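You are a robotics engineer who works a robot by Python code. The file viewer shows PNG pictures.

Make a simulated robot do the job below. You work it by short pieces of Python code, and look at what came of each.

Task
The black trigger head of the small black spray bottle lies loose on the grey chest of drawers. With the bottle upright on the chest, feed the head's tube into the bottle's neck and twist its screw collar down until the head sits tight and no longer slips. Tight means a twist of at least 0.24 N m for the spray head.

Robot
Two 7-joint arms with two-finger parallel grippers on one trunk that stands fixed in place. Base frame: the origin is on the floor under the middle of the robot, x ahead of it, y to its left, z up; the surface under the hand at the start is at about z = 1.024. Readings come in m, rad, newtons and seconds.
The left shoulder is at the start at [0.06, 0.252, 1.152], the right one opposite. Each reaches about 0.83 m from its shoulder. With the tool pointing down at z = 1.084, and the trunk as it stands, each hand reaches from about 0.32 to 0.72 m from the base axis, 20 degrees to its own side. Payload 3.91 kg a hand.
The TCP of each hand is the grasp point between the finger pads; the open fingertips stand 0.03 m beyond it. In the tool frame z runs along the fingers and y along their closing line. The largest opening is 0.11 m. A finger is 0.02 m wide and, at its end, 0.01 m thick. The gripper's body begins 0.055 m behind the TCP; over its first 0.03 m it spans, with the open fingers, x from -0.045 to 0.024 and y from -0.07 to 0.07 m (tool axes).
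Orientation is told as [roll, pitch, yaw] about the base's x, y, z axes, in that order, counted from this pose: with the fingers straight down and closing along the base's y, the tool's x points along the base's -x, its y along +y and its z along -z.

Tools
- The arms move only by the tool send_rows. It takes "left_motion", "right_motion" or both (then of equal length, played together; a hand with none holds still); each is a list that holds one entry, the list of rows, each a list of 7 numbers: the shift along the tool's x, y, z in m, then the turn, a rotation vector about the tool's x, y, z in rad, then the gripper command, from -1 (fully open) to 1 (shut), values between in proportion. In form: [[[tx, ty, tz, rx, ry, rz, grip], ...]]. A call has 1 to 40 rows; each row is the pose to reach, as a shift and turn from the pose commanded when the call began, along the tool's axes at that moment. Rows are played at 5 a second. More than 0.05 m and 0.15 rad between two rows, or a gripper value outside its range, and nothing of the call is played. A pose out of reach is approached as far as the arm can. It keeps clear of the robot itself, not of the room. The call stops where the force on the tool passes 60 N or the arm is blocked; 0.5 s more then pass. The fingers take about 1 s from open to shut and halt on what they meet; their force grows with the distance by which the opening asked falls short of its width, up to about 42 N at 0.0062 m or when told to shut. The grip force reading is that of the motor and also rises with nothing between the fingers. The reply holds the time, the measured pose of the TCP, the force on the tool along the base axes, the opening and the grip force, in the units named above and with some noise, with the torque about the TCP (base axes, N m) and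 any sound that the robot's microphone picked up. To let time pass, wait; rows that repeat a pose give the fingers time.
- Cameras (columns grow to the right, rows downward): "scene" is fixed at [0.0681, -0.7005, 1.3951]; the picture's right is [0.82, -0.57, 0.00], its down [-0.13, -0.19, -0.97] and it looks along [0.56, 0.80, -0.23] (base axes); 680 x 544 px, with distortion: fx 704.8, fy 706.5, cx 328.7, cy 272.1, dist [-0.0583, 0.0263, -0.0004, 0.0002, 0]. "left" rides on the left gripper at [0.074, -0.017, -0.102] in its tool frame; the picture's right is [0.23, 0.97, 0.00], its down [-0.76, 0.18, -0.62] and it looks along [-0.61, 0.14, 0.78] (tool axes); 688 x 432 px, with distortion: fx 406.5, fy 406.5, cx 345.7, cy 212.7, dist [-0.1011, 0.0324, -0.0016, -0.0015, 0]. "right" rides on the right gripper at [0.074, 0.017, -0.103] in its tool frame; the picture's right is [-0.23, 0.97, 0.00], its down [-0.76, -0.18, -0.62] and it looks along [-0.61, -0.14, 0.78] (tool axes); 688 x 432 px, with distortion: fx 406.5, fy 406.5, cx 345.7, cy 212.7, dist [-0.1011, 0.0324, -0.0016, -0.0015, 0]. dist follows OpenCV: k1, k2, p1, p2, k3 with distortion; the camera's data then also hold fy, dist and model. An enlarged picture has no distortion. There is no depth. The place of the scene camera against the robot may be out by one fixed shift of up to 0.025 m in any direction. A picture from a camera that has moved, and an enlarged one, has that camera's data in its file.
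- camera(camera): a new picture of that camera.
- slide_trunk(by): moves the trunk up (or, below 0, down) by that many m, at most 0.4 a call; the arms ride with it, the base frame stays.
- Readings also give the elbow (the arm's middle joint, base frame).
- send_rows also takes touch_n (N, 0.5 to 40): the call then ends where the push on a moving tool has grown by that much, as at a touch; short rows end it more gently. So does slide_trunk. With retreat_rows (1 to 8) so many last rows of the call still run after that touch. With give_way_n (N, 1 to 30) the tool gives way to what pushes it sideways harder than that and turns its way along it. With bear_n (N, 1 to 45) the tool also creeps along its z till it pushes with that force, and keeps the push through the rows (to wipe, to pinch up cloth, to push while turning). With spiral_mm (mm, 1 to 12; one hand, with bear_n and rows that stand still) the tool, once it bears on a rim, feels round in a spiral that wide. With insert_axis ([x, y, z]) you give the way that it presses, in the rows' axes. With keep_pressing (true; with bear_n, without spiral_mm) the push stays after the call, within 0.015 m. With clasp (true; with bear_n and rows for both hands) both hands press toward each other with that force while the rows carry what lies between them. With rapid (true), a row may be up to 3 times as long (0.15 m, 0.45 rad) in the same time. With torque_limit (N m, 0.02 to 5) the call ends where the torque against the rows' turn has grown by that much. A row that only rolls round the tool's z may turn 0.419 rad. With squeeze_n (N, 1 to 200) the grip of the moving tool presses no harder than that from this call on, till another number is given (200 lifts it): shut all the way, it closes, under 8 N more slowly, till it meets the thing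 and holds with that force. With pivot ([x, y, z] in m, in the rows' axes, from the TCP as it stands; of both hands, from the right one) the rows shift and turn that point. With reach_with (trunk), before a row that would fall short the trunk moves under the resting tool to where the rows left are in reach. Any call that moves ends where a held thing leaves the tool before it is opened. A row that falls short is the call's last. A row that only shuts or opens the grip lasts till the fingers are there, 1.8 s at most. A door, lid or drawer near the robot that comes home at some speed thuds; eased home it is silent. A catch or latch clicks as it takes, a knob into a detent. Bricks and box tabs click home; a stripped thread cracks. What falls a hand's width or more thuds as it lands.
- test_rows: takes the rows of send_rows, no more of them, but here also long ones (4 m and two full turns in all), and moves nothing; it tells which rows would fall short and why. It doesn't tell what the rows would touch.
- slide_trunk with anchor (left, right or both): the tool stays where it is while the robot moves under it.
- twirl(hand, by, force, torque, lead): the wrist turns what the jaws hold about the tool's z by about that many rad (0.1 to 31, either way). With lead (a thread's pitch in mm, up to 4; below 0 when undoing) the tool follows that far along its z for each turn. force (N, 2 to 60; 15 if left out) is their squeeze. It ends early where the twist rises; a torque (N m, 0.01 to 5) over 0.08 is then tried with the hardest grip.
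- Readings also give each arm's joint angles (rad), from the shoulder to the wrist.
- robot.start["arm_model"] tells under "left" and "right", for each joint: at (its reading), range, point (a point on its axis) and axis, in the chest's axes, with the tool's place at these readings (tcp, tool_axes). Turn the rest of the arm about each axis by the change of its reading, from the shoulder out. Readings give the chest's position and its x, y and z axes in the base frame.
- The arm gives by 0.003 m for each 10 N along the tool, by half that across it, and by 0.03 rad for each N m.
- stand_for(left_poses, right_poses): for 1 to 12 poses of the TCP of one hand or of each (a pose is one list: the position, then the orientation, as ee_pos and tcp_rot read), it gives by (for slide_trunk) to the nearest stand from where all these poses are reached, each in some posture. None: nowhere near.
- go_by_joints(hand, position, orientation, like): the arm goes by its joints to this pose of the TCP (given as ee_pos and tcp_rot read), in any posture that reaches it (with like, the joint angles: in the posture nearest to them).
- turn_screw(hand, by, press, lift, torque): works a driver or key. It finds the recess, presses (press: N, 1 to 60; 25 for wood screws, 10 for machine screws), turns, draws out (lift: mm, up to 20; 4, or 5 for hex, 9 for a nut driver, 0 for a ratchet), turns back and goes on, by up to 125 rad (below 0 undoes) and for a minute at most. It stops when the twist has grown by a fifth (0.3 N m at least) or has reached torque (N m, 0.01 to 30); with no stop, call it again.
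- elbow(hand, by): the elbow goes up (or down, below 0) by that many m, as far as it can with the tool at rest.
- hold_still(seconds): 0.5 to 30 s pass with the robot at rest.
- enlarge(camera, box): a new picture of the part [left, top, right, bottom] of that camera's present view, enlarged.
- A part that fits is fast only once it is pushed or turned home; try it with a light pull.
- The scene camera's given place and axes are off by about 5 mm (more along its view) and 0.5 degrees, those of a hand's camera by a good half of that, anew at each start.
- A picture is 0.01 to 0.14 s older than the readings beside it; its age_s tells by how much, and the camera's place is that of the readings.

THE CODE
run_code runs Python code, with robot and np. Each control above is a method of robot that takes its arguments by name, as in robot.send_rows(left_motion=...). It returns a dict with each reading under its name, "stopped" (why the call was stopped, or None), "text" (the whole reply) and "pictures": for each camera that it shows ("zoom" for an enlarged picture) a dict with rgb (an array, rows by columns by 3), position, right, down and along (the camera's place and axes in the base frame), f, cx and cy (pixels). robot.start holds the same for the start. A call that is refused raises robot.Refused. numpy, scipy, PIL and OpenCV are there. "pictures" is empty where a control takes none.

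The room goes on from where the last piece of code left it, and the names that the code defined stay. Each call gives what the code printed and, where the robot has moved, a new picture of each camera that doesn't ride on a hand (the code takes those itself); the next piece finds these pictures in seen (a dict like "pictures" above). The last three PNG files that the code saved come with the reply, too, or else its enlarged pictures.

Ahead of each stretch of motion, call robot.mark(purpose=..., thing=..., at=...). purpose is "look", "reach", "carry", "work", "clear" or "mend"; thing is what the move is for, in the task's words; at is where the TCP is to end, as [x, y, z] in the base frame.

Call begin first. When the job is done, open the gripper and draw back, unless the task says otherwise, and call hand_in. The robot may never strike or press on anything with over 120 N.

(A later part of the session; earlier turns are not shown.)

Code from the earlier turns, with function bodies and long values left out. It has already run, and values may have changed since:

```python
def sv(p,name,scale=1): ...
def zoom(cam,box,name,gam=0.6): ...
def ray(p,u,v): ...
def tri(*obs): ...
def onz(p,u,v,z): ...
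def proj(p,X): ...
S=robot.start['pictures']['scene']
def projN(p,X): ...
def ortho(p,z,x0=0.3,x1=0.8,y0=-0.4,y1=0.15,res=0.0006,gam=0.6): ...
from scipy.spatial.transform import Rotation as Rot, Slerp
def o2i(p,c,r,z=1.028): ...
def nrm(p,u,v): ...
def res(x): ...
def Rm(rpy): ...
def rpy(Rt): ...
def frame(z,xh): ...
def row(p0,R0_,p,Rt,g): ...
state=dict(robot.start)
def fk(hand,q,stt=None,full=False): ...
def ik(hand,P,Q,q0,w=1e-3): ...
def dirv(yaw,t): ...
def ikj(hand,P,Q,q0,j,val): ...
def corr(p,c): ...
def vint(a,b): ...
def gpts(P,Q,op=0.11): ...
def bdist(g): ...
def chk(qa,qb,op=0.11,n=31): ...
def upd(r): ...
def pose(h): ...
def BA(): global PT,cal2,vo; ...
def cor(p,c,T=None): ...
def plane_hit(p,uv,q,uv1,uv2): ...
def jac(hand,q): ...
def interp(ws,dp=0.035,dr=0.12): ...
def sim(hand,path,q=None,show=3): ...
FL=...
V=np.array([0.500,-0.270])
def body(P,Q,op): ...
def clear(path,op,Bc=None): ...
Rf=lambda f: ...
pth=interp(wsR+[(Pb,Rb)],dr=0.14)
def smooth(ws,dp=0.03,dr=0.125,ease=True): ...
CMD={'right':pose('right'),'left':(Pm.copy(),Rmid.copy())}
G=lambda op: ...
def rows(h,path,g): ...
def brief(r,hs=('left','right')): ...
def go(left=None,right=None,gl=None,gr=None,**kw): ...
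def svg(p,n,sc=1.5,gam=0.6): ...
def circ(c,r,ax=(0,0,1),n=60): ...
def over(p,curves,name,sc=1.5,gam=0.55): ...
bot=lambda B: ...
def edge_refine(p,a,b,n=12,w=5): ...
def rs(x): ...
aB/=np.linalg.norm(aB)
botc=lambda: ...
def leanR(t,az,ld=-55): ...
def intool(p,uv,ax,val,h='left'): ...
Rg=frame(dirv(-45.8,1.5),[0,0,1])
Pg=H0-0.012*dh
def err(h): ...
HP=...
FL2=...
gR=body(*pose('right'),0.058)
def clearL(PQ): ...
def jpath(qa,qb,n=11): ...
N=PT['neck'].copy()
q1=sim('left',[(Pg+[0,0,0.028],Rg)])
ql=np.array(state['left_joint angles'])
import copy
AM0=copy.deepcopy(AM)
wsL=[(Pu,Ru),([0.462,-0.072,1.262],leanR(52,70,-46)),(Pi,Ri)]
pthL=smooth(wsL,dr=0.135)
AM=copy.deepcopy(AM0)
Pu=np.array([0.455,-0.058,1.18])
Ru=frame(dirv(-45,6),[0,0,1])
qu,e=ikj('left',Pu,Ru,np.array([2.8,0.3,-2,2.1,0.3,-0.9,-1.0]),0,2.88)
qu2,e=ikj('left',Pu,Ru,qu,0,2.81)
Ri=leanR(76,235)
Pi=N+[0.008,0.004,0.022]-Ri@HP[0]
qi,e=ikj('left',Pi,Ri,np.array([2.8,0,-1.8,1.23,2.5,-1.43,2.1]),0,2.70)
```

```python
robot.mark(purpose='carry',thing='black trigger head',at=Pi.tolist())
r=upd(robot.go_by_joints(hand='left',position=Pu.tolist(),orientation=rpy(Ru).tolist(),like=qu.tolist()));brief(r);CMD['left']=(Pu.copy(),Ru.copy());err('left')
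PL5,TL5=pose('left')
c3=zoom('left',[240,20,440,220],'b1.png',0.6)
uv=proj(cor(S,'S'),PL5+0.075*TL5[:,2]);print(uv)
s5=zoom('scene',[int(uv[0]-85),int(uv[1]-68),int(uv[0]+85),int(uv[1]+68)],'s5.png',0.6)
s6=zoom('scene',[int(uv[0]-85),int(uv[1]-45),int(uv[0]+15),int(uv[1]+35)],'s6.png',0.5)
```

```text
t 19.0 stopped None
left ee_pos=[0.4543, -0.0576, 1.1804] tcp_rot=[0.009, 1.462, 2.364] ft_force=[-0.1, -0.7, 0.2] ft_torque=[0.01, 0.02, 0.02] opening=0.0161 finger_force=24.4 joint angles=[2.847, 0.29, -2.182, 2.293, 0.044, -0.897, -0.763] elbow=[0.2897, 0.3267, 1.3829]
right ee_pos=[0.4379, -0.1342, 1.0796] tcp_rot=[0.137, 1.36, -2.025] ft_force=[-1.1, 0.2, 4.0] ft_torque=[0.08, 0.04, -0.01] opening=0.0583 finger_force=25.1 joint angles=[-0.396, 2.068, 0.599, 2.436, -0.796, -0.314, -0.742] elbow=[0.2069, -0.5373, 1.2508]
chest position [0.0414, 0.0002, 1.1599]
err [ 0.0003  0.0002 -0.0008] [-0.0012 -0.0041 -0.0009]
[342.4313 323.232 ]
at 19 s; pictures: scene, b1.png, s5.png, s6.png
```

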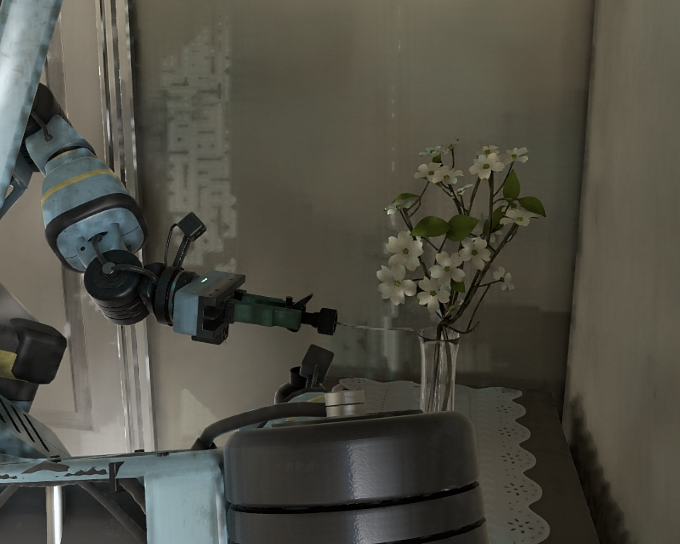

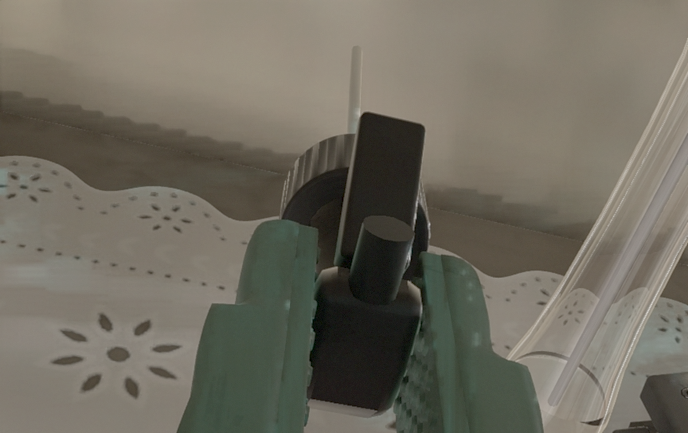

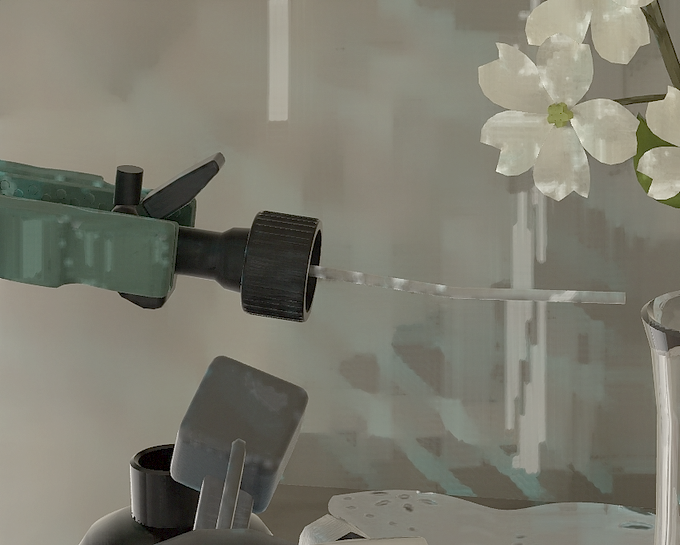

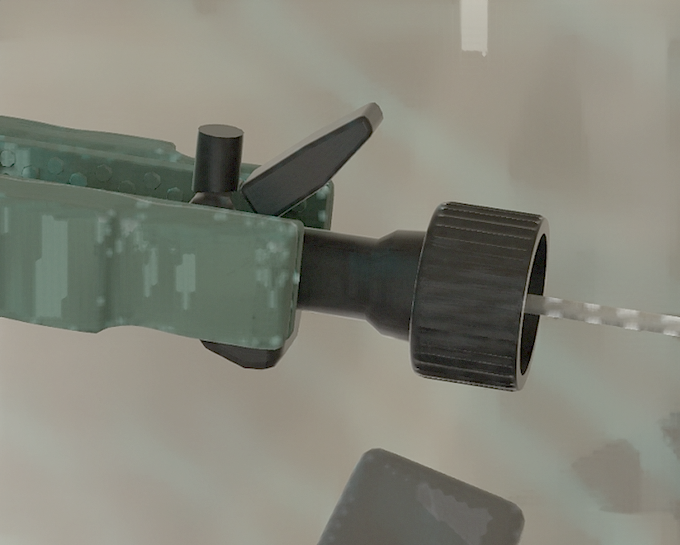

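```python
s5c,s6c,c3c=cor(s5,'S'),cor(s6,'S'),cor(c3,'L')
for n,p,uv in [('tip',s5c,(626,298)),('kink',s5c,(450,292)),('root',s5c,(313,271)),('root6',s6c,(533,304)),('ctop1',s6c,(445,202)),('ctop2',s6c,(540,216)),('cbot1',s6c,(420,376)),('cbot2',s6c,(518,391)),('noz',s6c,(221,131)),('trig',s6c,(378,112))]:
    print(n,intool(p,uv,1,0))
print('far finger top inner tip',intool(s6c,(335,183),1,-0.008),'near top inner tip',intool(s6c,(304,221),1,0.008),'near bottom outer',intool(s6c,(290,352),1,0.018))
print('near top inner edge',intool(s6c,(0,176),1,0.008))
print('tip by hand cam',intool(c3c,(357,48),2,0.153),intool(c3,(357,48),2,0.153))
X,e=tri((c3c,357,48),(s5c,626,298));print(TL5.T@(X-PL5),e)
X,e=tri((c3c,388,229),(s6c,221,131));print(TL5.T@(X-PL5),e)
def tw(pts,P=None,Q=None):
    if P is None:P,Q=pose('left')
    return P+np.array(pts)@Q.T
cv=[tw(circ([0,0,.0495],.0143)),tw(circ([0,0,.066],.0143)),tw([[0,0,0],[0,0,.16]]),tw([[.01,.008,-.02],[.01,.008,.03],[-.01,.008,.03]]),tw([[.01,-.008,-.02],[.01,-.008,.03],[-.01,-.008,.03]])]
over(s6c,cv,'s6.png');over(c3c,cv,'b1.png')
```

```text
tip [0.0059 0.     0.1542]
kink [-0.0004 -0.      0.1059]
root [-0.0007  0.      0.0669]
root6 [-0.0006  0.      0.067 ]
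ctop1 [0.0144 0.     0.0505]
ctop2 [0.0145 0.     0.0665]
cbot1 [-0.0162  0.      0.0496]
cbot2 [-0.016   0.      0.0662]
noz [0.0205 0.     0.012 ]
trig [0.0279 0.     0.0378]
far finger top inner tip [ 0.0122 -0.008   0.0305] near top inner tip [0.0099 0.008  0.0289] near bottom outer [-0.0094  0.018   0.0307]
near top inner edge [ 0.0094  0.008  -0.0227]
tip by hand cam [ 0.0057 -0.      0.153 ] [ 0.0054 -0.0002  0.153 ]
[ 0.0056 -0.      0.1542] [0.0002, 0.0002]
[0.0204 0.0007 0.012 ] [0.0003, 0.0003]
at 19 s; pictures: s6.png, b1.png
```

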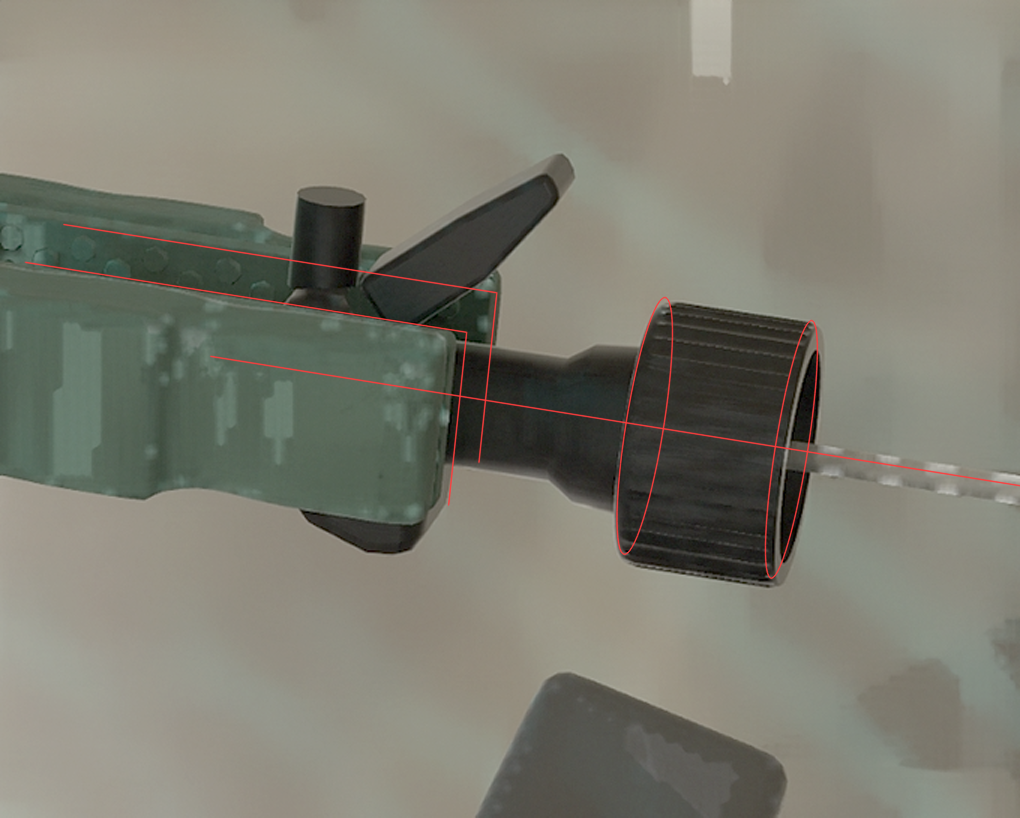

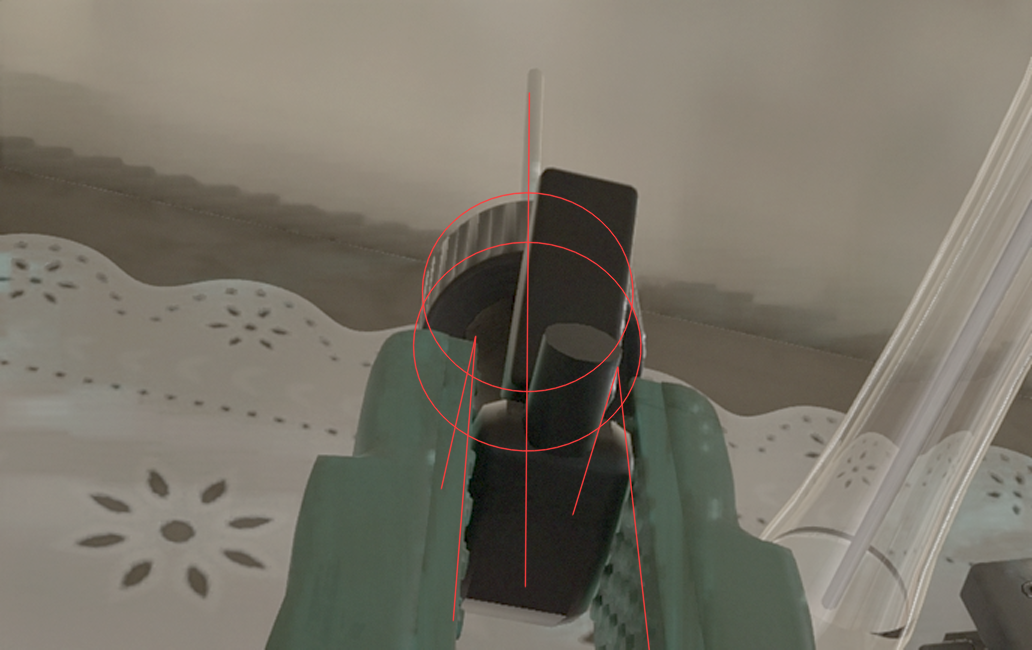

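```python
HP[0]=[0.0056,0,0.1542]
Pi=N+[0.006,0.003,0.022]-Ri@HP[0]
qi,e=ikj('left',Pi,Ri,qi,0,2.70)
jpath(np.array(state['left_joint angles']),qi,21) if 0 else None
robot.mark(purpose='carry',thing='black trigger head',at=Pi.tolist())
r=upd(robot.go_by_joints(hand='left',position=Pi.tolist(),orientation=rpy(Ri).tolist(),like=qi.tolist()));brief(r);CMD['left']=(Pi.copy(),Ri.copy());err('left')
PL6,TL6=pose('left')
headc=lambda:[tw(circ([-.0009,0,.0495],.0145)),tw(circ([-.0009,0,.0665],.0145)),tw([[-.0009,0,.0665],[-.0006,0,.106],HP[0]])]
d1=robot.enlarge(camera='left',box=[260,0,430,150])['pictures']['zoom'];over(cor(d1,'L'),headc()+botc()[:2],'l.png')
uv=proj(cor(S,'S'),N)
s7=robot.enlarge(camera='scene',box=[int(uv[0]-90),int(uv[1]-125),int(uv[0]+90),int(uv[1]+25)])['pictures']['zoom'];over(cor(s7,'S'),headc()+botc()[:2],'s.png')
R3=robot.camera(camera='right')['pictures']['right'];over(cor(R3,'R'),botc(),'r.png')
```

```text
Traceback (most recent call last):
  File "code38", line 7, in <module>
    r=upd(robot.go_by_joints(hand='left',position=Pi.tolist(),orientation=rpy(Ri).tolist(),like=qi.tolist()));brief(r);CMD['left']=(Pi.copy(),Ri.copy());err('left')
          ~~~~~~~~~~~~~~~~~~^^^^^^^^^^^^^^^^^^^^^^^^^^^^^^^^^^^^^^^^^^^^^^^^^^^^^^^^^^^^^^^^^^^^^^^^^^^^^^^^
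Refused: it found no way there; nothing moved
at 19 s; pictures: scene
```

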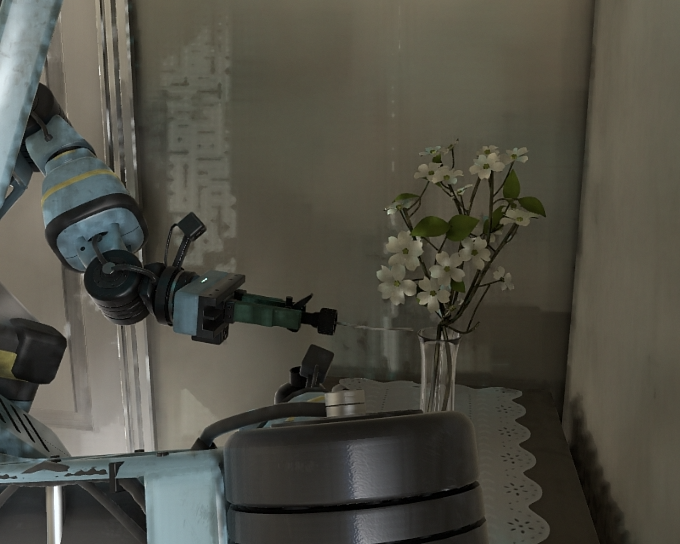

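```python
def test(h,path): 
    t=robot.test_rows(**{h+'_motion':rows(h,path,1)})['text'];print(t);return t
wsL=[CMD['left'],([0.49,-0.075,1.25],leanR(40,40,-44)),(Pi,Ri)]
pthL=smooth(wsL,dr=0.14);print(len(pthL))
test('left',pthL[::2]+[pthL[-1]])
AM['left']['range'][0][1]=2.68
sim('left',pthL,show=3)
AM=copy.deepcopy(AM0)
for PQ in pthL[::3]: print((PQ[0]+PQ[1]@HP[0]).round(3),clearL(PQ))
for az in (100,130,160,200,235):
    Rt=leanR(76,az);print(az,robot.stand_for(left_poses=[list(Pi)+list(rpy(Rt))])['text'])
```

```text
33
left hand would fall short: row 15, 16, 17, 18 (row 15: joint 7 at its end (1 is at the shoulder); short by 0.01 m and 0.419 rad; another posture of the arm reaches the last pose; with reach_with the robot looks for a place from which the rows are in reach)
0 [ 0.4571 -0.0589  1.1834] [ 2.68  0.38 -2.    2.28  0.19 -0.91 -0.99] elb [0.318 0.351 1.339] 0.669 wr [0.321 0.072 1.207] e 0.0
3 [ 0.4691 -0.0639  1.2037] [ 2.68  0.36 -1.85  2.18  0.63 -0.93 -0.87] elb [0.317 0.343 1.344] 0.66 wr [0.324 0.047 1.256] e 0.0
6 [ 0.4797 -0.0687  1.223 ] [ 2.68  0.34 -1.73  2.02  1.05 -0.94 -0.77] elb [0.317 0.334 1.348] 0.651 wr [0.341 0.029 1.309] e 0.0
9 [ 0.4873 -0.0729  1.2406] [ 2.65  0.32 -1.64  1.85  1.4  -0.96 -0.75] elb [0.321 0.329 1.344] 0.65 wr [0.369 0.024 1.353] e 0.0
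12 [ 0.4908 -0.0762  1.2557] [ 2.61  0.31 -1.57  1.71  1.64 -0.99 -0.88] elb [0.329 0.326 1.335] 0.655 wr [0.396 0.029 1.382] e 0.0
15 [ 0.4897 -0.0786  1.2681] [ 2.56  0.3  -1.49  1.61  1.8  -1.04 -1.19] elb [0.337 0.323 1.323] 0.661 wr [0.417 0.036 1.401] e 0.0
18 [ 0.4846 -0.0801  1.2782] [ 2.5   0.28 -1.4   1.51  1.91 -1.15 -1.65] elb [0.346 0.315 1.311] 0.661 wr [0.435 0.039 1.418] e 0.0
21 [ 0.4763 -0.081   1.2862] [ 2.47  0.22 -1.32  1.4   1.98 -1.3  -2.19] elb [0.353 0.296 1.305] 0.649 wr [0.447 0.033 1.436] e 0.0
24 [ 0.4655 -0.0814  1.2928] [ 2.48  0.14 -1.26  1.28  2.01 -1.49 -2.76] elb [0.354 0.27  1.309] 0.624 wr [0.451 0.016 1.455] e 0.0
27 [ 0.4528 -0.0814  1.2983] [ 2.16 -0.03 -0.66  1.28  1.62 -2.01 -3.  ] elb [0.384 0.223 1.224] 0.607 wr [0.461 0.043 1.463] e 0.3406
30 [ 0.4391 -0.0811  1.3032] [ 2.25 -0.08 -0.8   1.87  1.82 -2.01 -3.  ] elb [0.376 0.206 1.248] 0.582 wr [ 0.252 -0.007  1.435] e 0.1818
32 [ 0.4321 -0.081   1.3055] [ 2.28 -0.11 -0.81  2.02  1.91 -2.01 -3.  ] elb [0.371 0.195 1.258] 0.565 wr [ 0.195 -0.003  1.418] e 0.2319
[ 0.568 -0.165  1.17 ] flow 0.117 vase 0.098 bottle 0.034 top 0.135 right 0.076
[ 0.589 -0.153  1.166] flow 0.110 vase 0.120 bottle 0.052 top 0.140 right 0.069
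[ 0.596 -0.145  1.156] flow 0.099 vase 0.129 bottle 0.066 top 0.130 right 0.101
[ 0.588 -0.148  1.151] flow 0.081 vase 0.123 bottle 0.072 top 0.125 right 0.114
[ 0.572 -0.158  1.153] flow 0.073 vase 0.107 bottle 0.078 top 0.127 right 0.112
[ 0.553 -0.169  1.16 ] flow 0.064 vase 0.088 bottle 0.084 top 0.134 right 0.104
[ 0.531 -0.175  1.166] flow 0.060 vase 0.072 bottle 0.076 top 0.140 right 0.088
[ 0.505 -0.175  1.167] flow 0.059 vase 0.068 bottle 0.062 top 0.141 right 0.073
[ 0.481 -0.164  1.164] flow 0.059 vase 0.080 bottle 0.041 top 0.138 right 0.069
[ 0.463 -0.146  1.159] flow 0.072 vase 0.102 bottle 0.022 top 0.133 right 0.067
[ 0.453 -0.126  1.156] flow 0.078 vase 0.125 bottle 0.019 top 0.130 right 0.071
100 by: 0.0
130 by: 0.0
160 by: 0.0
200 by: 0.0
235 by: 0.0
at 19 s; pictures: scene
```

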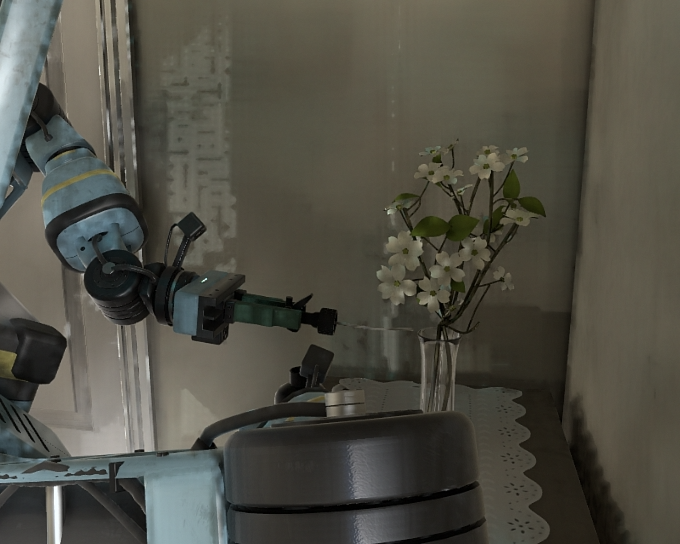

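```python
ql=np.array(state['left_joint angles'])
def orth(Q): return Rot.from_matrix(Q).as_matrix()
pj=[(P,orth(Q)) for P,Q in [fk('left',ql+(qi-ql)*s_) for s_ in np.linspace(0,1,21)[1:]]]
test('left',pj)
wsL=[CMD['left'],([0.485,-0.075,1.24],leanR(33,5,-44)),([0.47,-0.078,1.285],leanR(58,115,-48)),(Pi,Ri)]
pthL=smooth(wsL,dr=0.14);print(len(pthL))
Rv=lambda az:frame(-aB,dirv(az,0))
test('left',pthL[::2]+[pthL[-1]]+[(N+0.07*aB,Rv(235))]+[(N+0.06*aB,Rv(a)) for a in (235,180,120,60,0,-55)])
AM['left']['range'][0][1]=2.68
sim('left',pthL,show=3)
AM=copy.deepcopy(AM0)
```

```text
left hand would fall short: row 13, 14, 15, 16, 17, 18, 19, 20 (row 13: joint 7 at its end (1 is at the shoulder); short by 0.003 m and 2.409 rad; another posture of the arm reaches the last pose; with reach_with the robot looks for a place from which the rows are in reach)
38
left hand would fall short: row 13, 14, 15, 16, 17, 18, 19, 20, 21, 22, 23, 24 (row 13: joint 7 at its end (1 is at the shoulder); short by 0.002 m and 2.286 rad; another posture of the arm reaches the last pose; with reach_with the robot looks for a place from which the rows are in reach)
0 [ 0.4575 -0.0594  1.1846] [ 2.68  0.39 -1.99  2.27  0.21 -0.9  -1.02] elb [0.317 0.353 1.339] 0.67 wr [0.323 0.072 1.21 ] e 0.0
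3 [ 0.4721 -0.0674  1.2118] [ 2.68  0.39 -1.82  2.12  0.77 -0.8  -1.12] elb [0.314 0.353 1.343] 0.667 wr [0.339 0.053 1.276] e 0.0
6 [ 0.4833 -0.0739  1.2357] [ 2.68  0.36 -1.71  1.93  1.29 -0.81 -1.22] elb [0.315 0.342 1.347] 0.657 wr [0.365 0.038 1.333] e 0.0
9 [ 0.4888 -0.0779  1.2539] [ 2.67  0.32 -1.64  1.75  1.61 -0.92 -1.14] elb [0.318 0.327 1.349] 0.645 wr [0.387 0.027 1.375] e 0.0
12 [ 0.4888 -0.0796  1.2665] [ 2.68  0.27 -1.61  1.62  1.8  -1.02 -0.91] elb [0.318 0.312 1.354] 0.63 wr [0.401 0.019 1.404] e 0.0
15 [ 0.4847 -0.0796  1.275 ] [ 2.68  0.23 -1.58  1.54  1.89 -1.13 -0.57] elb [0.319 0.3   1.356] 0.619 wr [0.407 0.012 1.422] e 0.0
18 [ 0.4779 -0.0789  1.2807] [ 2.68  0.2  -1.55  1.49  1.92 -1.22 -0.18] elb [0.32  0.291 1.357] 0.61 wr [0.407 0.005 1.436] e 0.0
21 [ 0.4701 -0.078   1.285 ] [ 2.68  0.18 -1.51  1.45  1.94 -1.31  0.23] elb [0.32  0.281 1.359] 0.601 wr [ 0.403 -0.003  1.446] e 0.0
24 [ 0.4623 -0.0777  1.289 ] [ 2.68  0.14 -1.48  1.41  1.94 -1.41  0.65] elb [0.32 0.27 1.36] 0.59 wr [ 0.398 -0.013  1.455] e 0.0
27 [ 0.4548 -0.078   1.293 ] [ 2.68  0.1  -1.45  1.36  1.94 -1.5   1.05] elb [0.32  0.257 1.361] 0.577 wr [ 0.395 -0.024  1.465] e 0.0
30 [ 0.4475 -0.0787  1.2969] [ 2.68  0.06 -1.43  1.3   1.96 -1.6   1.45] elb [0.319 0.243 1.362] 0.562 wr [ 0.395 -0.034  1.474] e 0.0
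33 [ 0.4403 -0.0797  1.3009] [ 2.68  0.02 -1.41  1.23  2.   -1.67  1.83] elb [0.318 0.231 1.362] 0.549 wr [ 0.398 -0.042  1.482] e 0.0
36 [ 0.4332 -0.0808  1.3049] [ 2.68  0.   -1.4   1.17  2.06 -1.72  2.21] elb [0.318 0.224 1.361] 0.541 wr [ 0.405 -0.044  1.489] e 0.0
37 [ 0.4321 -0.081   1.3055] [ 2.68  0.   -1.4   1.17  2.07 -1.72  2.28] elb [0.318 0.223 1.361] 0.541 wr [ 0.406 -0.043  1.49 ] e 0.0
at 19 s; pictures: scene
```

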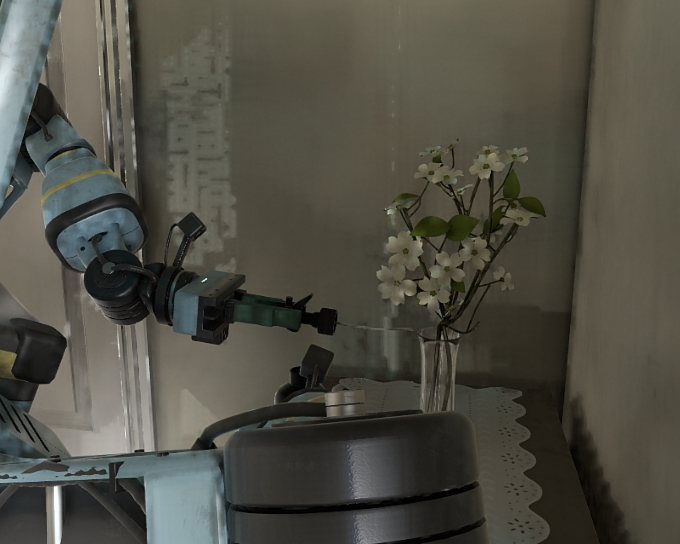

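```python
def rows(h,path,g):
    p0,R0_=CMD[h];gs=g if hasattr(g,'__len__') else [g]*len(path);out=[];prev=np.zeros(3)
    for (P,Q),gg in zip(path,gs):
        r_=np.array(row(p0,R0_,P,Q,gg));v=r_[3:6];n=np.linalg.norm(v)
        if n>1e-6: v=min([v+k*2*np.pi*v/n for k in (-1,0,1)],key=lambda w:np.linalg.norm(w-prev))
        r_[3:6]=v;prev=v;out.append([float(x) for x in r_])
    return [out]
test('left',pj)
test('left',pthL[::2]+[pthL[-1]]+[(N+0.07*aB,Rv(235))]+[(N+0.06*aB,Rv(a)) for a in range(235,-60,-20)])
```

```text
every row is in reach
every row is in reach
at 19 s; pictures: scene
```

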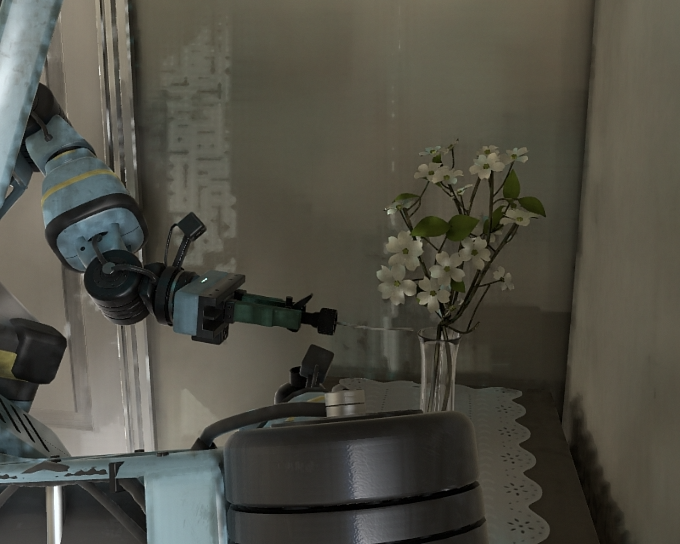

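```python
k=21;Pk,Rk=pthL[k]
qk,e=ikj('left',Pk,Rk,np.array([2.68,0.18,-1.51,1.45,1.94,-1.31,0.23]),0,2.80);print(qk,e);jpath(ql,qk,9)
robot.mark(purpose='carry',thing='black trigger head',at=Pi.tolist())
r=upd(robot.go_by_joints(hand='left',position=Pk.tolist(),orientation=rpy(Rk).tolist(),like=qk.tolist()));brief(r);CMD['left']=(Pk.copy(),Rk.copy());err('left')
```

```text
[ 2.8     0.1737 -1.6774  1.4488  2.0885 -1.1995  0.1767] 2.017046071050461e-09
[ 0.4541 -0.058   1.1796] tip [ 0.563 -0.167  1.168] elb 0.615 flow 0.120 vase 0.094 bottle 0.030 top 0.132 right 0.076
[ 0.4921 -0.0514  1.2004] tip [ 0.619 -0.138  1.186] elb 0.610 flow 0.116 vase 0.147 bottle 0.055 top 0.152 right 0.085
[ 0.5198 -0.0429  1.2169] tip [ 0.658 -0.107  1.193] elb 0.606 flow 0.109 vase 0.161 bottle 0.076 top 0.164 right 0.099
[ 0.5368 -0.0356  1.2287] tip [ 0.679 -0.08   1.189] elb 0.601 flow 0.084 vase 0.151 bottle 0.088 top 0.163 right 0.128
[ 0.5428 -0.0322  1.2366] tip [ 0.681 -0.063  1.176] elb 0.596 flow 0.072 vase 0.161 bottle 0.082 top 0.150 right 0.124
[ 0.5383 -0.0346  1.2428] tip [ 0.665 -0.059  1.159] elb 0.591 flow 0.081 vase 0.176 bottle 0.084 top 0.133 right 0.132
[ 0.5238 -0.0439  1.2506] tip [ 0.632 -0.072  1.144] elb 0.586 flow 0.088 vase 0.171 bottle 0.111 top 0.118 right 0.117
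[ 0.5005 -0.0591  1.2634] tip [ 0.584 -0.098  1.14 ] elb 0.582 flow 0.085 vase 0.155 bottle 0.091 top 0.114 right 0.115
[ 0.4701 -0.078   1.285 ] tip [ 0.523 -0.134  1.151] elb 0.577 flow 0.072 vase 0.111 bottle 0.055 top 0.125 right 0.076
t 25.0 stopped None
left ee_pos=[0.47, -0.0774, 1.2867] tcp_rot=[0.183, -0.535, -1.19] ft_force=[-0.1, -0.8, 0.1] ft_torque=[0.0, 0.02, 0.02] opening=0.0161 finger_force=24.5 joint angles=[2.747, 0.18, -1.611, 1.454, 2.023, -1.241, 0.202] elbow=[0.3057, 0.2833, 1.3765]
right ee_pos=[0.4378, -0.1343, 1.0796] tcp_rot=[0.137, 1.356, -2.026] ft_force=[0.0, -0.7, 5.3] ft_torque=[0.07, 0.04, 0.03] opening=0.0583 finger_force=25.0 joint angles=[-0.401, 2.068, 0.599, 2.435, -0.799, -0.314, -0.742] elbow=[0.2069, -0.5373, 1.2508]
chest position [0.0411, -0.0003, 1.1619]
err [-0.0004  0.0005 -0.0017] [ 0.0008 -0.0039  0.0006]
at 25 s; pictures: scene
```

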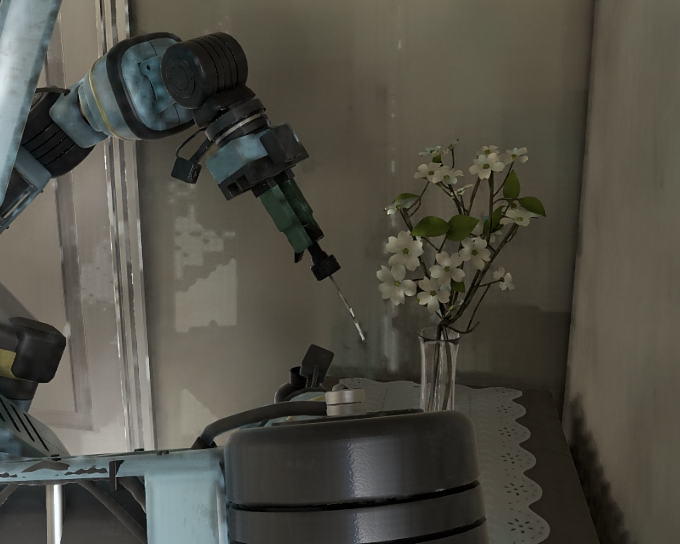

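```python
PL6,TL6=pose('left');uv=proj(cor(robot.camera(camera='left')['pictures']['left'],'L'),N)
e0=robot.enlarge(camera='left',box=[int(uv[0]-80),max(0,int(uv[1]-60)),int(uv[0]+80),int(uv[1]+60)])['pictures']['zoom'];over(cor(e0,'L'),botc(),'e0.png')
Ri=leanR(77,245);Pi=N+[0,0,0.012]-Ri@HP[0]
pth=smooth([CMD['left'],(np.array([0.447,-0.079,1.301]),leanR(68,180,-51)),(Pi,Ri)],dr=0.14)
for PQ in pth[::3]: print((PQ[0]+PQ[1]@HP[0]).round(3),clearL(PQ))
assert 'every' in test('left',pth)
robot.mark(purpose='carry',thing='black trigger head',at=Pi.tolist())
r=go(left=pth,gl=1);err('left')
PL7,TL7=pose('left')
headc=lambda:[tw(circ([-.0009,0,.0495],.0145)),tw(circ([-.0009,0,.0665],.0145)),tw([[-.0009,0,.0665],[-.0006,0,.106],HP[0]])]
d1=robot.enlarge(camera='left',box=[260,0,430,150])['pictures']['zoom'];over(cor(d1,'L'),headc()+botc()[:2],'l.png')
uv=proj(cor(S,'S'),N)
s7=robot.enlarge(camera='scene',box=[int(uv[0]-90),int(uv[1]-125),int(uv[0]+90),int(uv[1]+25)])['pictures']['zoom'];over(cor(s7,'S'),headc()+botc()[:2],'s.png')
```

```text
Traceback (most recent call last):
  File "code43", line 3, in <module>
    e0=robot.enlarge(camera='left',box=[int(uv[0]-80),max(0,int(uv[1]-60)),int(uv[0]+80),int(uv[1]+60)])['pictures']['zoom'];over(cor(e0,'L'),botc(),'e0.png')
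       ~~~~~~~~~~~~~^^^^^^^^^^^^^^^^^^^^^^^^^^^^^^^^^^^^^^^^^^^^^^^^^^^^^^^^^^^^^^^^^^^^^^^^^^^^^^^^^^^^
Refused: -13 is not a number from 0 to 432
at 25 s; pictures: none, as the robot has not moved
```

```python
Ri=leanR(77,245);Pi=N+[0,0,0.012]-Ri@HP[0]
pth=smooth([CMD['left'],(np.array([0.447,-0.079,1.301]),leanR(68,180,-51)),(Pi,Ri)],dr=0.14)
for PQ in pth[::3]: print((PQ[0]+PQ[1]@HP[0]).round(3),clearL(PQ))
assert min((P+Q@HP[0])[2] for P,Q in pth)>1.143
assert 'every' in test('left',pth)
robot.mark(purpose='carry',thing='black trigger head',at=Pi.tolist())
r=go(left=pth,gl=1);err('left')
PL7,TL7=pose('left')
headc=lambda:[tw(circ([-.0009,0,.0495],.0145)),tw(circ([-.0009,0,.0665],.0145)),tw([[-.0009,0,.0665],[-.0006,0,.106],HP[0]])]
d1=robot.enlarge(camera='left',box=[260,0,430,150])['pictures']['zoom'];over(cor(d1,'L'),headc()+botc()[:2],'l.png')
uv=proj(cor(S,'S'),N)
s7=robot.enlarge(camera='scene',box=[int(uv[0]-90),int(uv[1]-125),int(uv[0]+90),int(uv[1]+25)])['pictures']['zoom'];over(cor(s7,'S'),headc()+botc()[:2],'s.png')
R3=robot.camera(camera='right')['pictures']['right'];over(cor(R3,'R'),botc(),'r.png')
```

```text
[ 0.521 -0.133  1.152] flow 0.072 vase 0.112 bottle 0.052 top 0.126 right 0.075
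[ 0.505 -0.127  1.154] flow 0.074 vase 0.116 bottle 0.038 top 0.128 right 0.072
[ 0.488 -0.125  1.156] flow 0.074 vase 0.119 bottle 0.025 top 0.130 right 0.072
[ 0.474 -0.124  1.156] flow 0.076 vase 0.122 bottle 0.020 top 0.130 right 0.071
[ 0.463 -0.121  1.154] flow 0.082 vase 0.127 bottle 0.017 top 0.128 right 0.069
[ 0.451 -0.119  1.149] flow 0.073 vase 0.132 bottle 0.012 top 0.123 right 0.067
every row is in reach
t 29.0 stopped None
left ee_pos=[0.4262, -0.0854, 1.2965] tcp_rot=[-0.202, 0.113, 1.12] ft_force=[-0.4, -0.6, -0.8] ft_torque=[0.0, 0.01, -0.02] opening=0.0161 finger_force=24.6 joint angles=[2.737, 0.007, -1.51, 1.203, 2.166, -1.646, 2.44] elbow=[0.3118, 0.2247, 1.3754]
right ee_pos=[0.4378, -0.1342, 1.0796] tcp_rot=[0.139, 1.359, -2.025] ft_force=[-1.1, -0.5, 4.1] ft_torque=[0.1, 0.09, 0.0] opening=0.0583 finger_force=25.6 joint angles=[-0.401, 2.068, 0.599, 2.435, -0.798, -0.314, -0.742] elbow=[0.2061, -0.5354, 1.2478]
left joints allow a turn about the tool's z of [5.585, -0.698]
chest position [0.0412, -0.0004, 1.1616]
err [ 0.      0.0005 -0.0006] [0.0043 0.0009 0.0032]
at 29 s; pictures: scene, l.png, s.png, r.png
```

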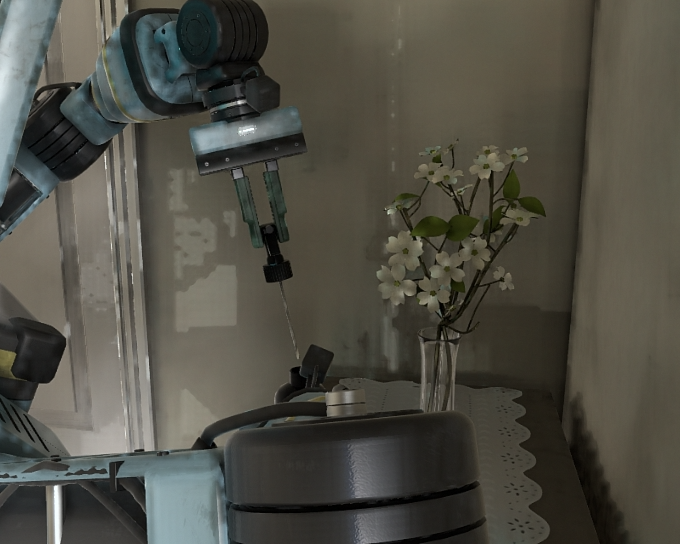

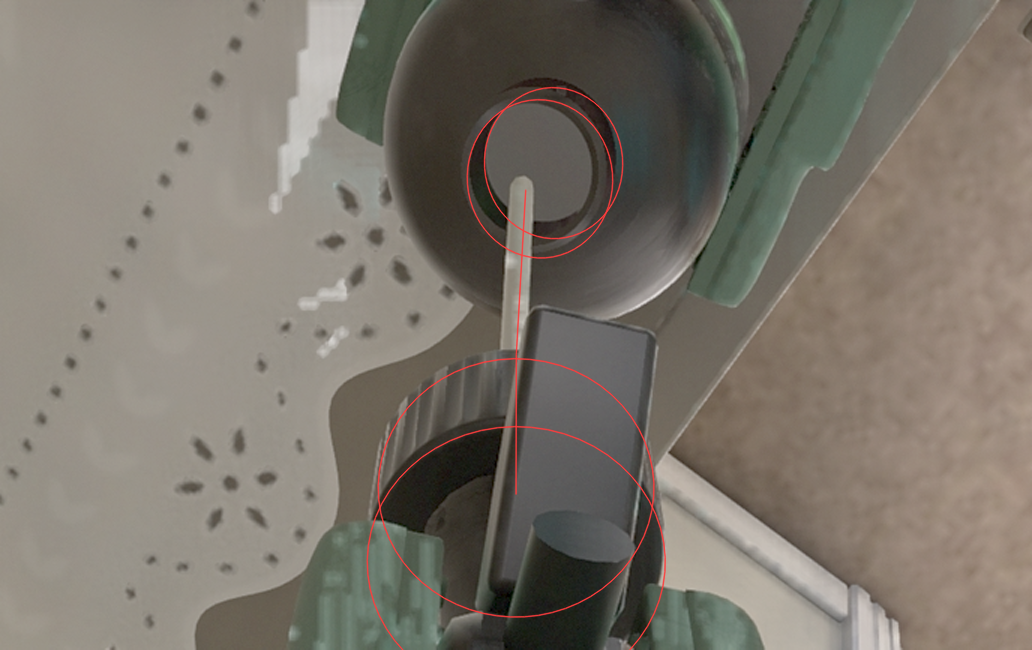

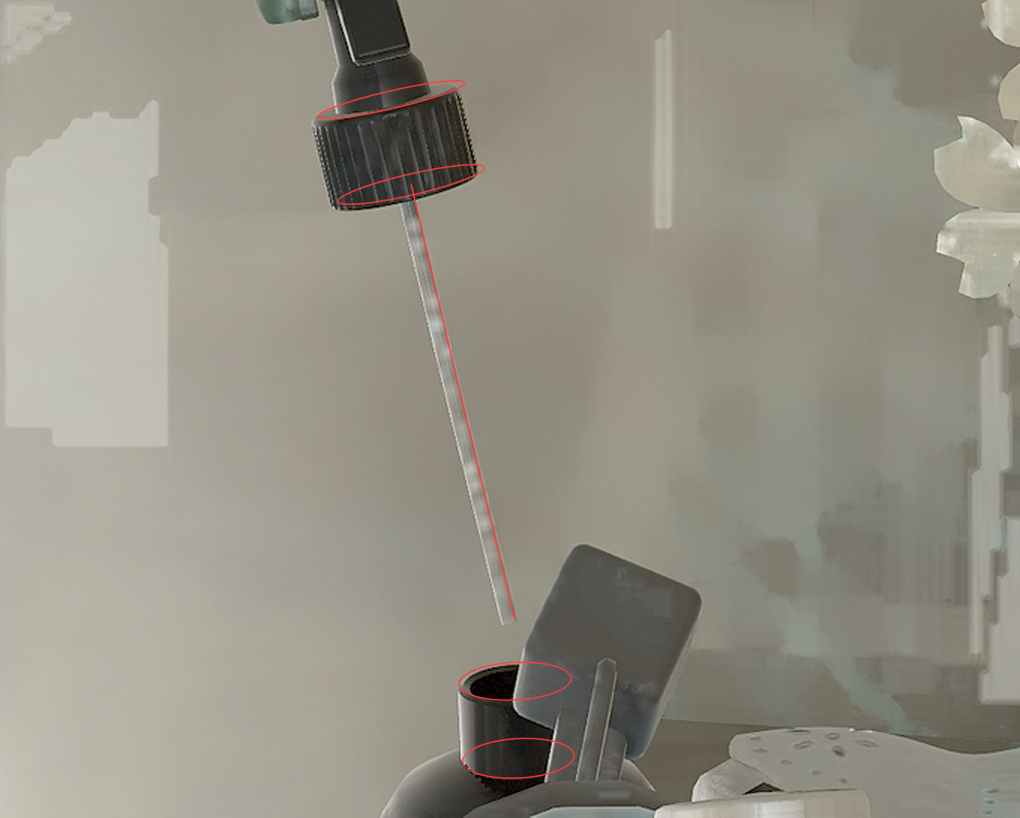

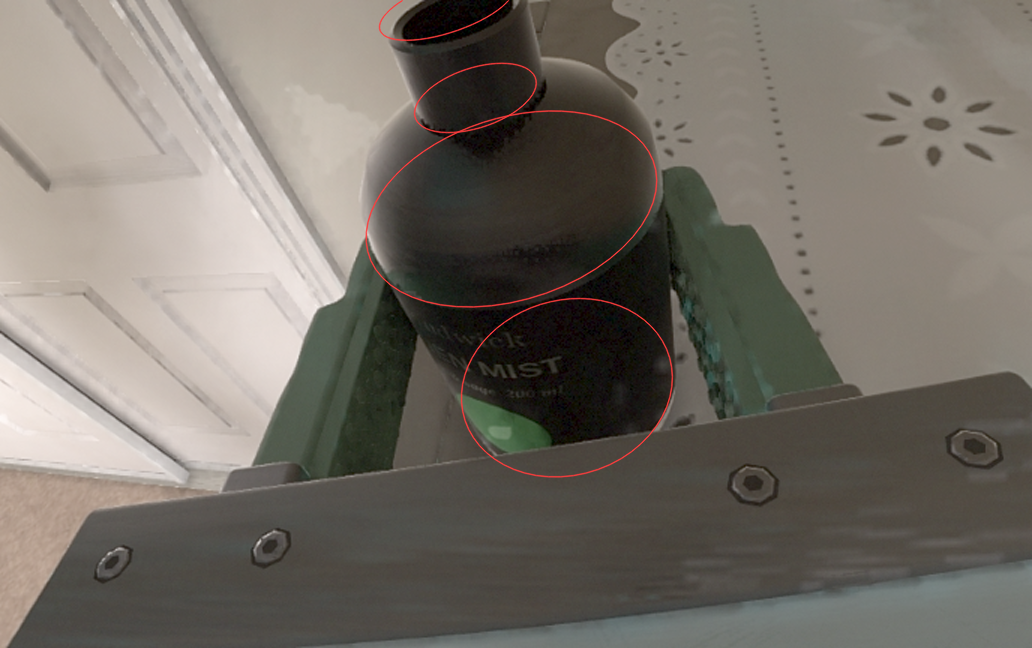

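```python
def tube(zc): return np.array([np.interp(zc,[0.05,0.106,0.1542],[-.0008,-.0005,.0056]),0,zc])
Re=Rv(250);rv=Rot.from_matrix(Re@Ri.T).as_rotvec();pth=[]
for f in np.linspace(0,1,21)[1:]:
    zc=0.1662+(0.0715-0.1662)*f;Q=Rot.from_rotvec(rv*f**1.3).as_matrix()@Ri
    P=N-Q@tube(min(zc,0.1542))+[0,0,max(zc-0.1542,0)];pth.append((P,Q))
for PQ in pth[::4]: print(PQ[0],(PQ[0]+PQ[1]@HP[0]).round(3),clearL(PQ))
assert 'every' in test('left',pth)
robot.mark(purpose='work',thing="head's tube into the bottle's neck",at=pth[-1][0].tolist())
r=go(left=pth,gl=1,touch_n=5);err('left')
def look(ov=True):
    global s8,r8,l8
    uv=proj(cor(S,'S'),N);cv=(headc()[:2]+botc()[:2]) if ov else []
    s8=robot.enlarge(camera='scene',box=[int(uv[0]-50),int(uv[1]-62),int(uv[0]+50),int(uv[1]+22)])['pictures']['zoom'];over(cor(s8,'S'),cv,'s.png')
    r8=robot.enlarge(camera='right',box=[220,0,410,119])['pictures']['zoom'];over(cor(r8,'R'),cv,'r.png')
    l8=robot.enlarge(camera='left',box=[255,40,435,170])['pictures']['zoom'];over(cor(l8,'L'),cv,'l.png')
look()
```

```text
[ 0.4271 -0.0861  1.2914] [ 0.444 -0.119  1.142] flow 0.067 vase 0.134 bottle 0.005 top 0.116 right 0.061
[ 0.4301 -0.0925  1.2737] [ 0.445 -0.122  1.123] flow 0.049 vase 0.131 bottle 0.000 top 0.097 right 0.046
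[ 0.4338 -0.1011  1.2562] [ 0.445 -0.127  1.104] flow 0.031 vase 0.124 bottle 0.000 top 0.078 right 0.031
[ 0.4372 -0.1089  1.2383] [ 0.445 -0.13   1.086] flow 0.019 vase 0.105 bottle 0.000 top 0.060 right 0.026
[ 0.4409 -0.1138  1.2199] [ 0.444 -0.13   1.066] flow 0.012 vase 0.083 bottle 0.000 top 0.040 right 0.027
every row is in reach
t 33.4 stopped None
left ee_pos=[0.4442, -0.1167, 1.2061] tcp_rot=[-0.026, 0.039, 1.226] ft_force=[0.8, -0.6, -0.2] ft_torque=[0.03, 0.0, 0.03] opening=0.0161 finger_force=24.4 joint angles=[2.597, -0.148, -1.599, 1.094, 2.145, -1.682, 2.506] elbow=[0.33, 0.1718, 1.3284]
right ee_pos=[0.4379, -0.1342, 1.0796] tcp_rot=[0.137, 1.359, -2.025] ft_force=[-0.1, 0.8, 3.7] ft_torque=[0.12, 0.0, -0.02] opening=0.0583 finger_force=25.3 joint angles=[-0.4, 2.068, 0.599, 2.435, -0.798, -0.314, -0.742] elbow=[0.2061, -0.5354, 1.2478]
left joints allow a turn about the tool's z of [5.585, -0.524]
chest position [0.0413, -0.0003, 1.1616]
err [-0.0004 -0.0011 -0.0003] [-0.0006  0.0041 -0.0053]
at 33 s; pictures: scene, s.png, r.png, l.png
```

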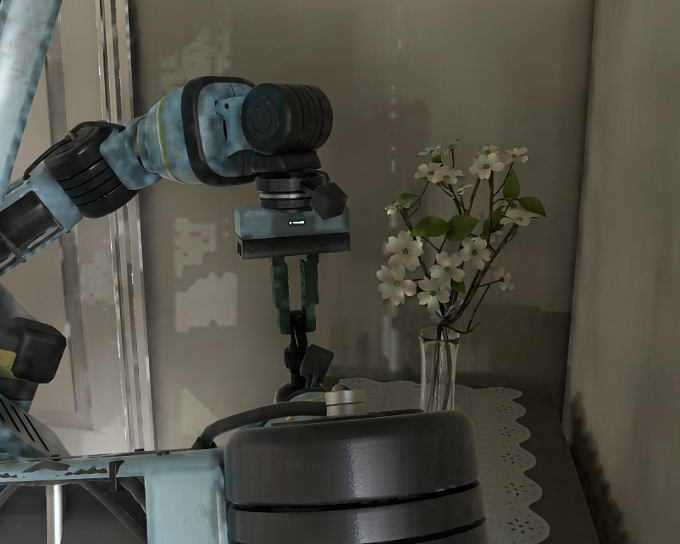

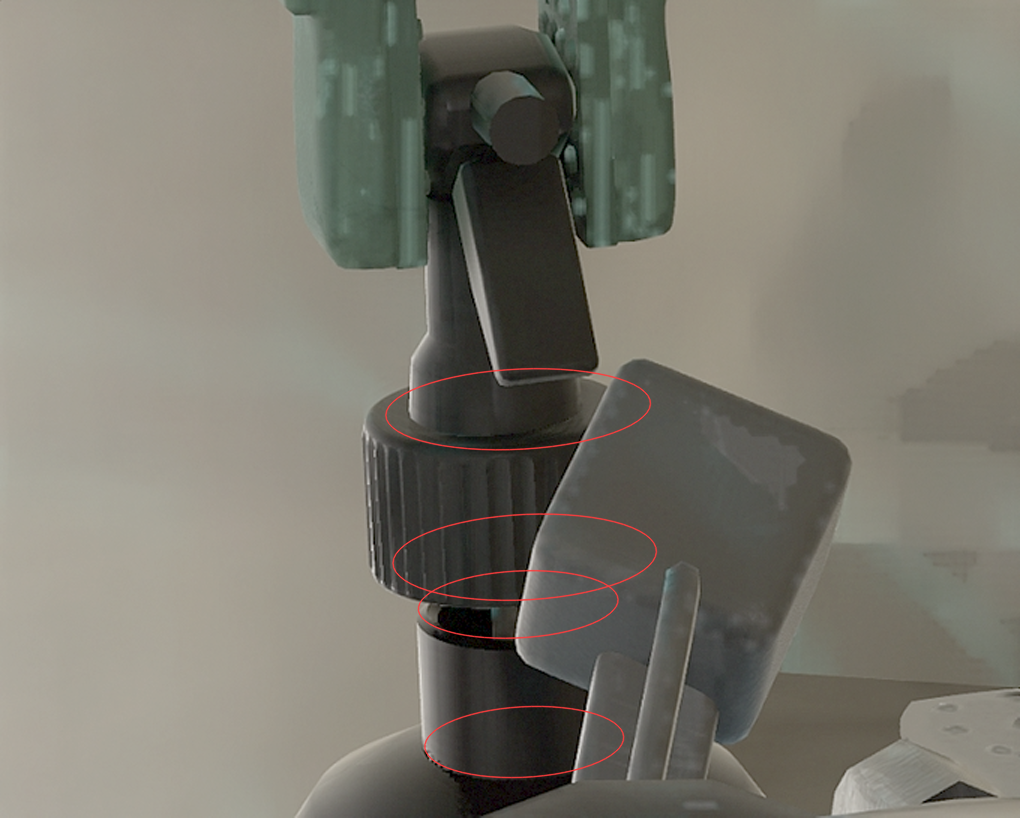

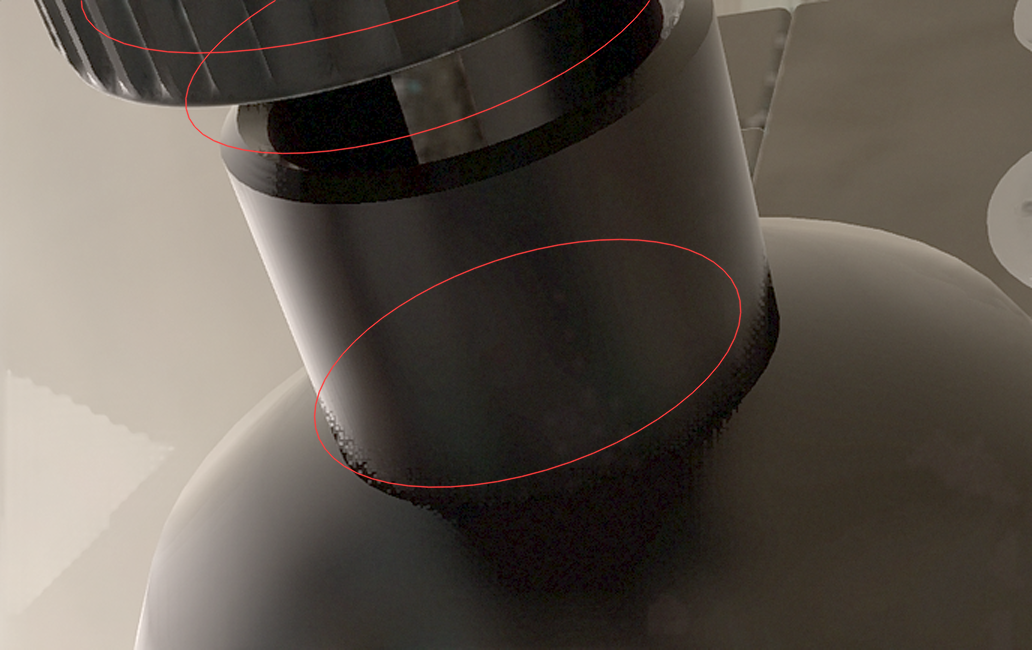

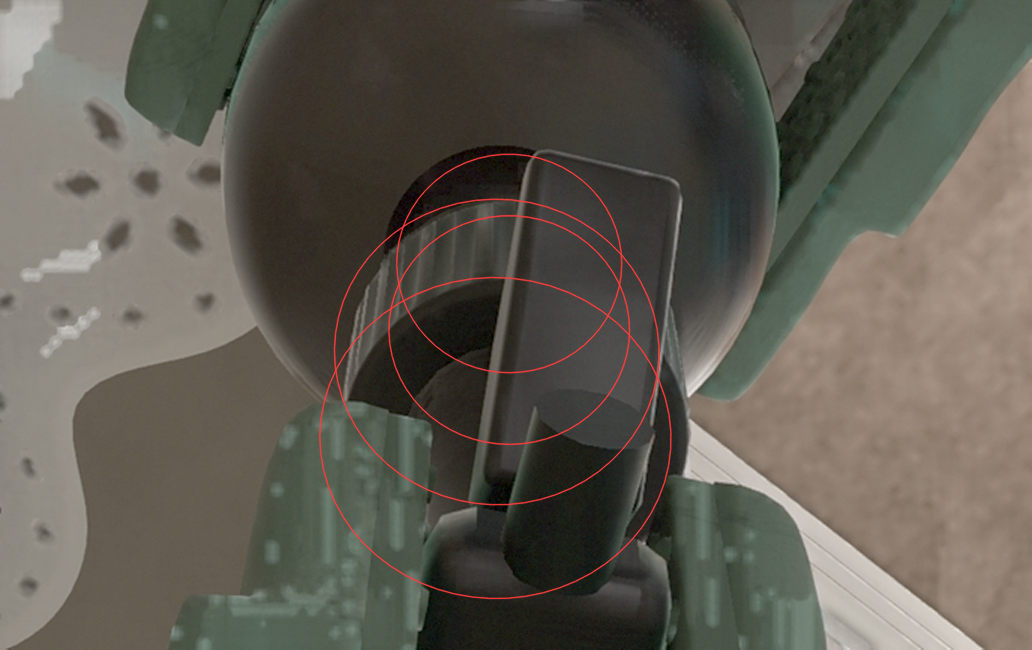

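```python
def camR(p): return orth(np.c_[p['right'],p['down'],p['along']])
Ct=TL5.T@camR(c3);ct=TL5.T@(c3['position']-PL5);print(ct)
def pose_now():
    p=robot.camera(camera='left')['pictures']['left'];Q=camR(p)@Ct.T;P=p['position']-Q@ct
    state['left_ee_pos']=P;state['left_tcp_rot']=rpy(Q);return P,Q
print(pose_now()[0],CMD['left'][0]);err('left')
def botc(): return [circ(N-.001*aB,.0113,aB),circ(N-.016*aB,.0113,aB),circ(N-.103*aB,.0296,aB),circ(N-.038*aB,.0296,aB)]
N=N+[0.0002,-0.0006,-0.0002]
look()
```

```text
[ 0.0729 -0.0163 -0.1022]
[ 0.4434 -0.117   1.2067] [ 0.443  -0.1168  1.2058]
err [ 0.0001 -0.0004 -0.0009] [-0.002   0.0044 -0.0028]
at 33 s; pictures: s.png, r.png, l.png
```

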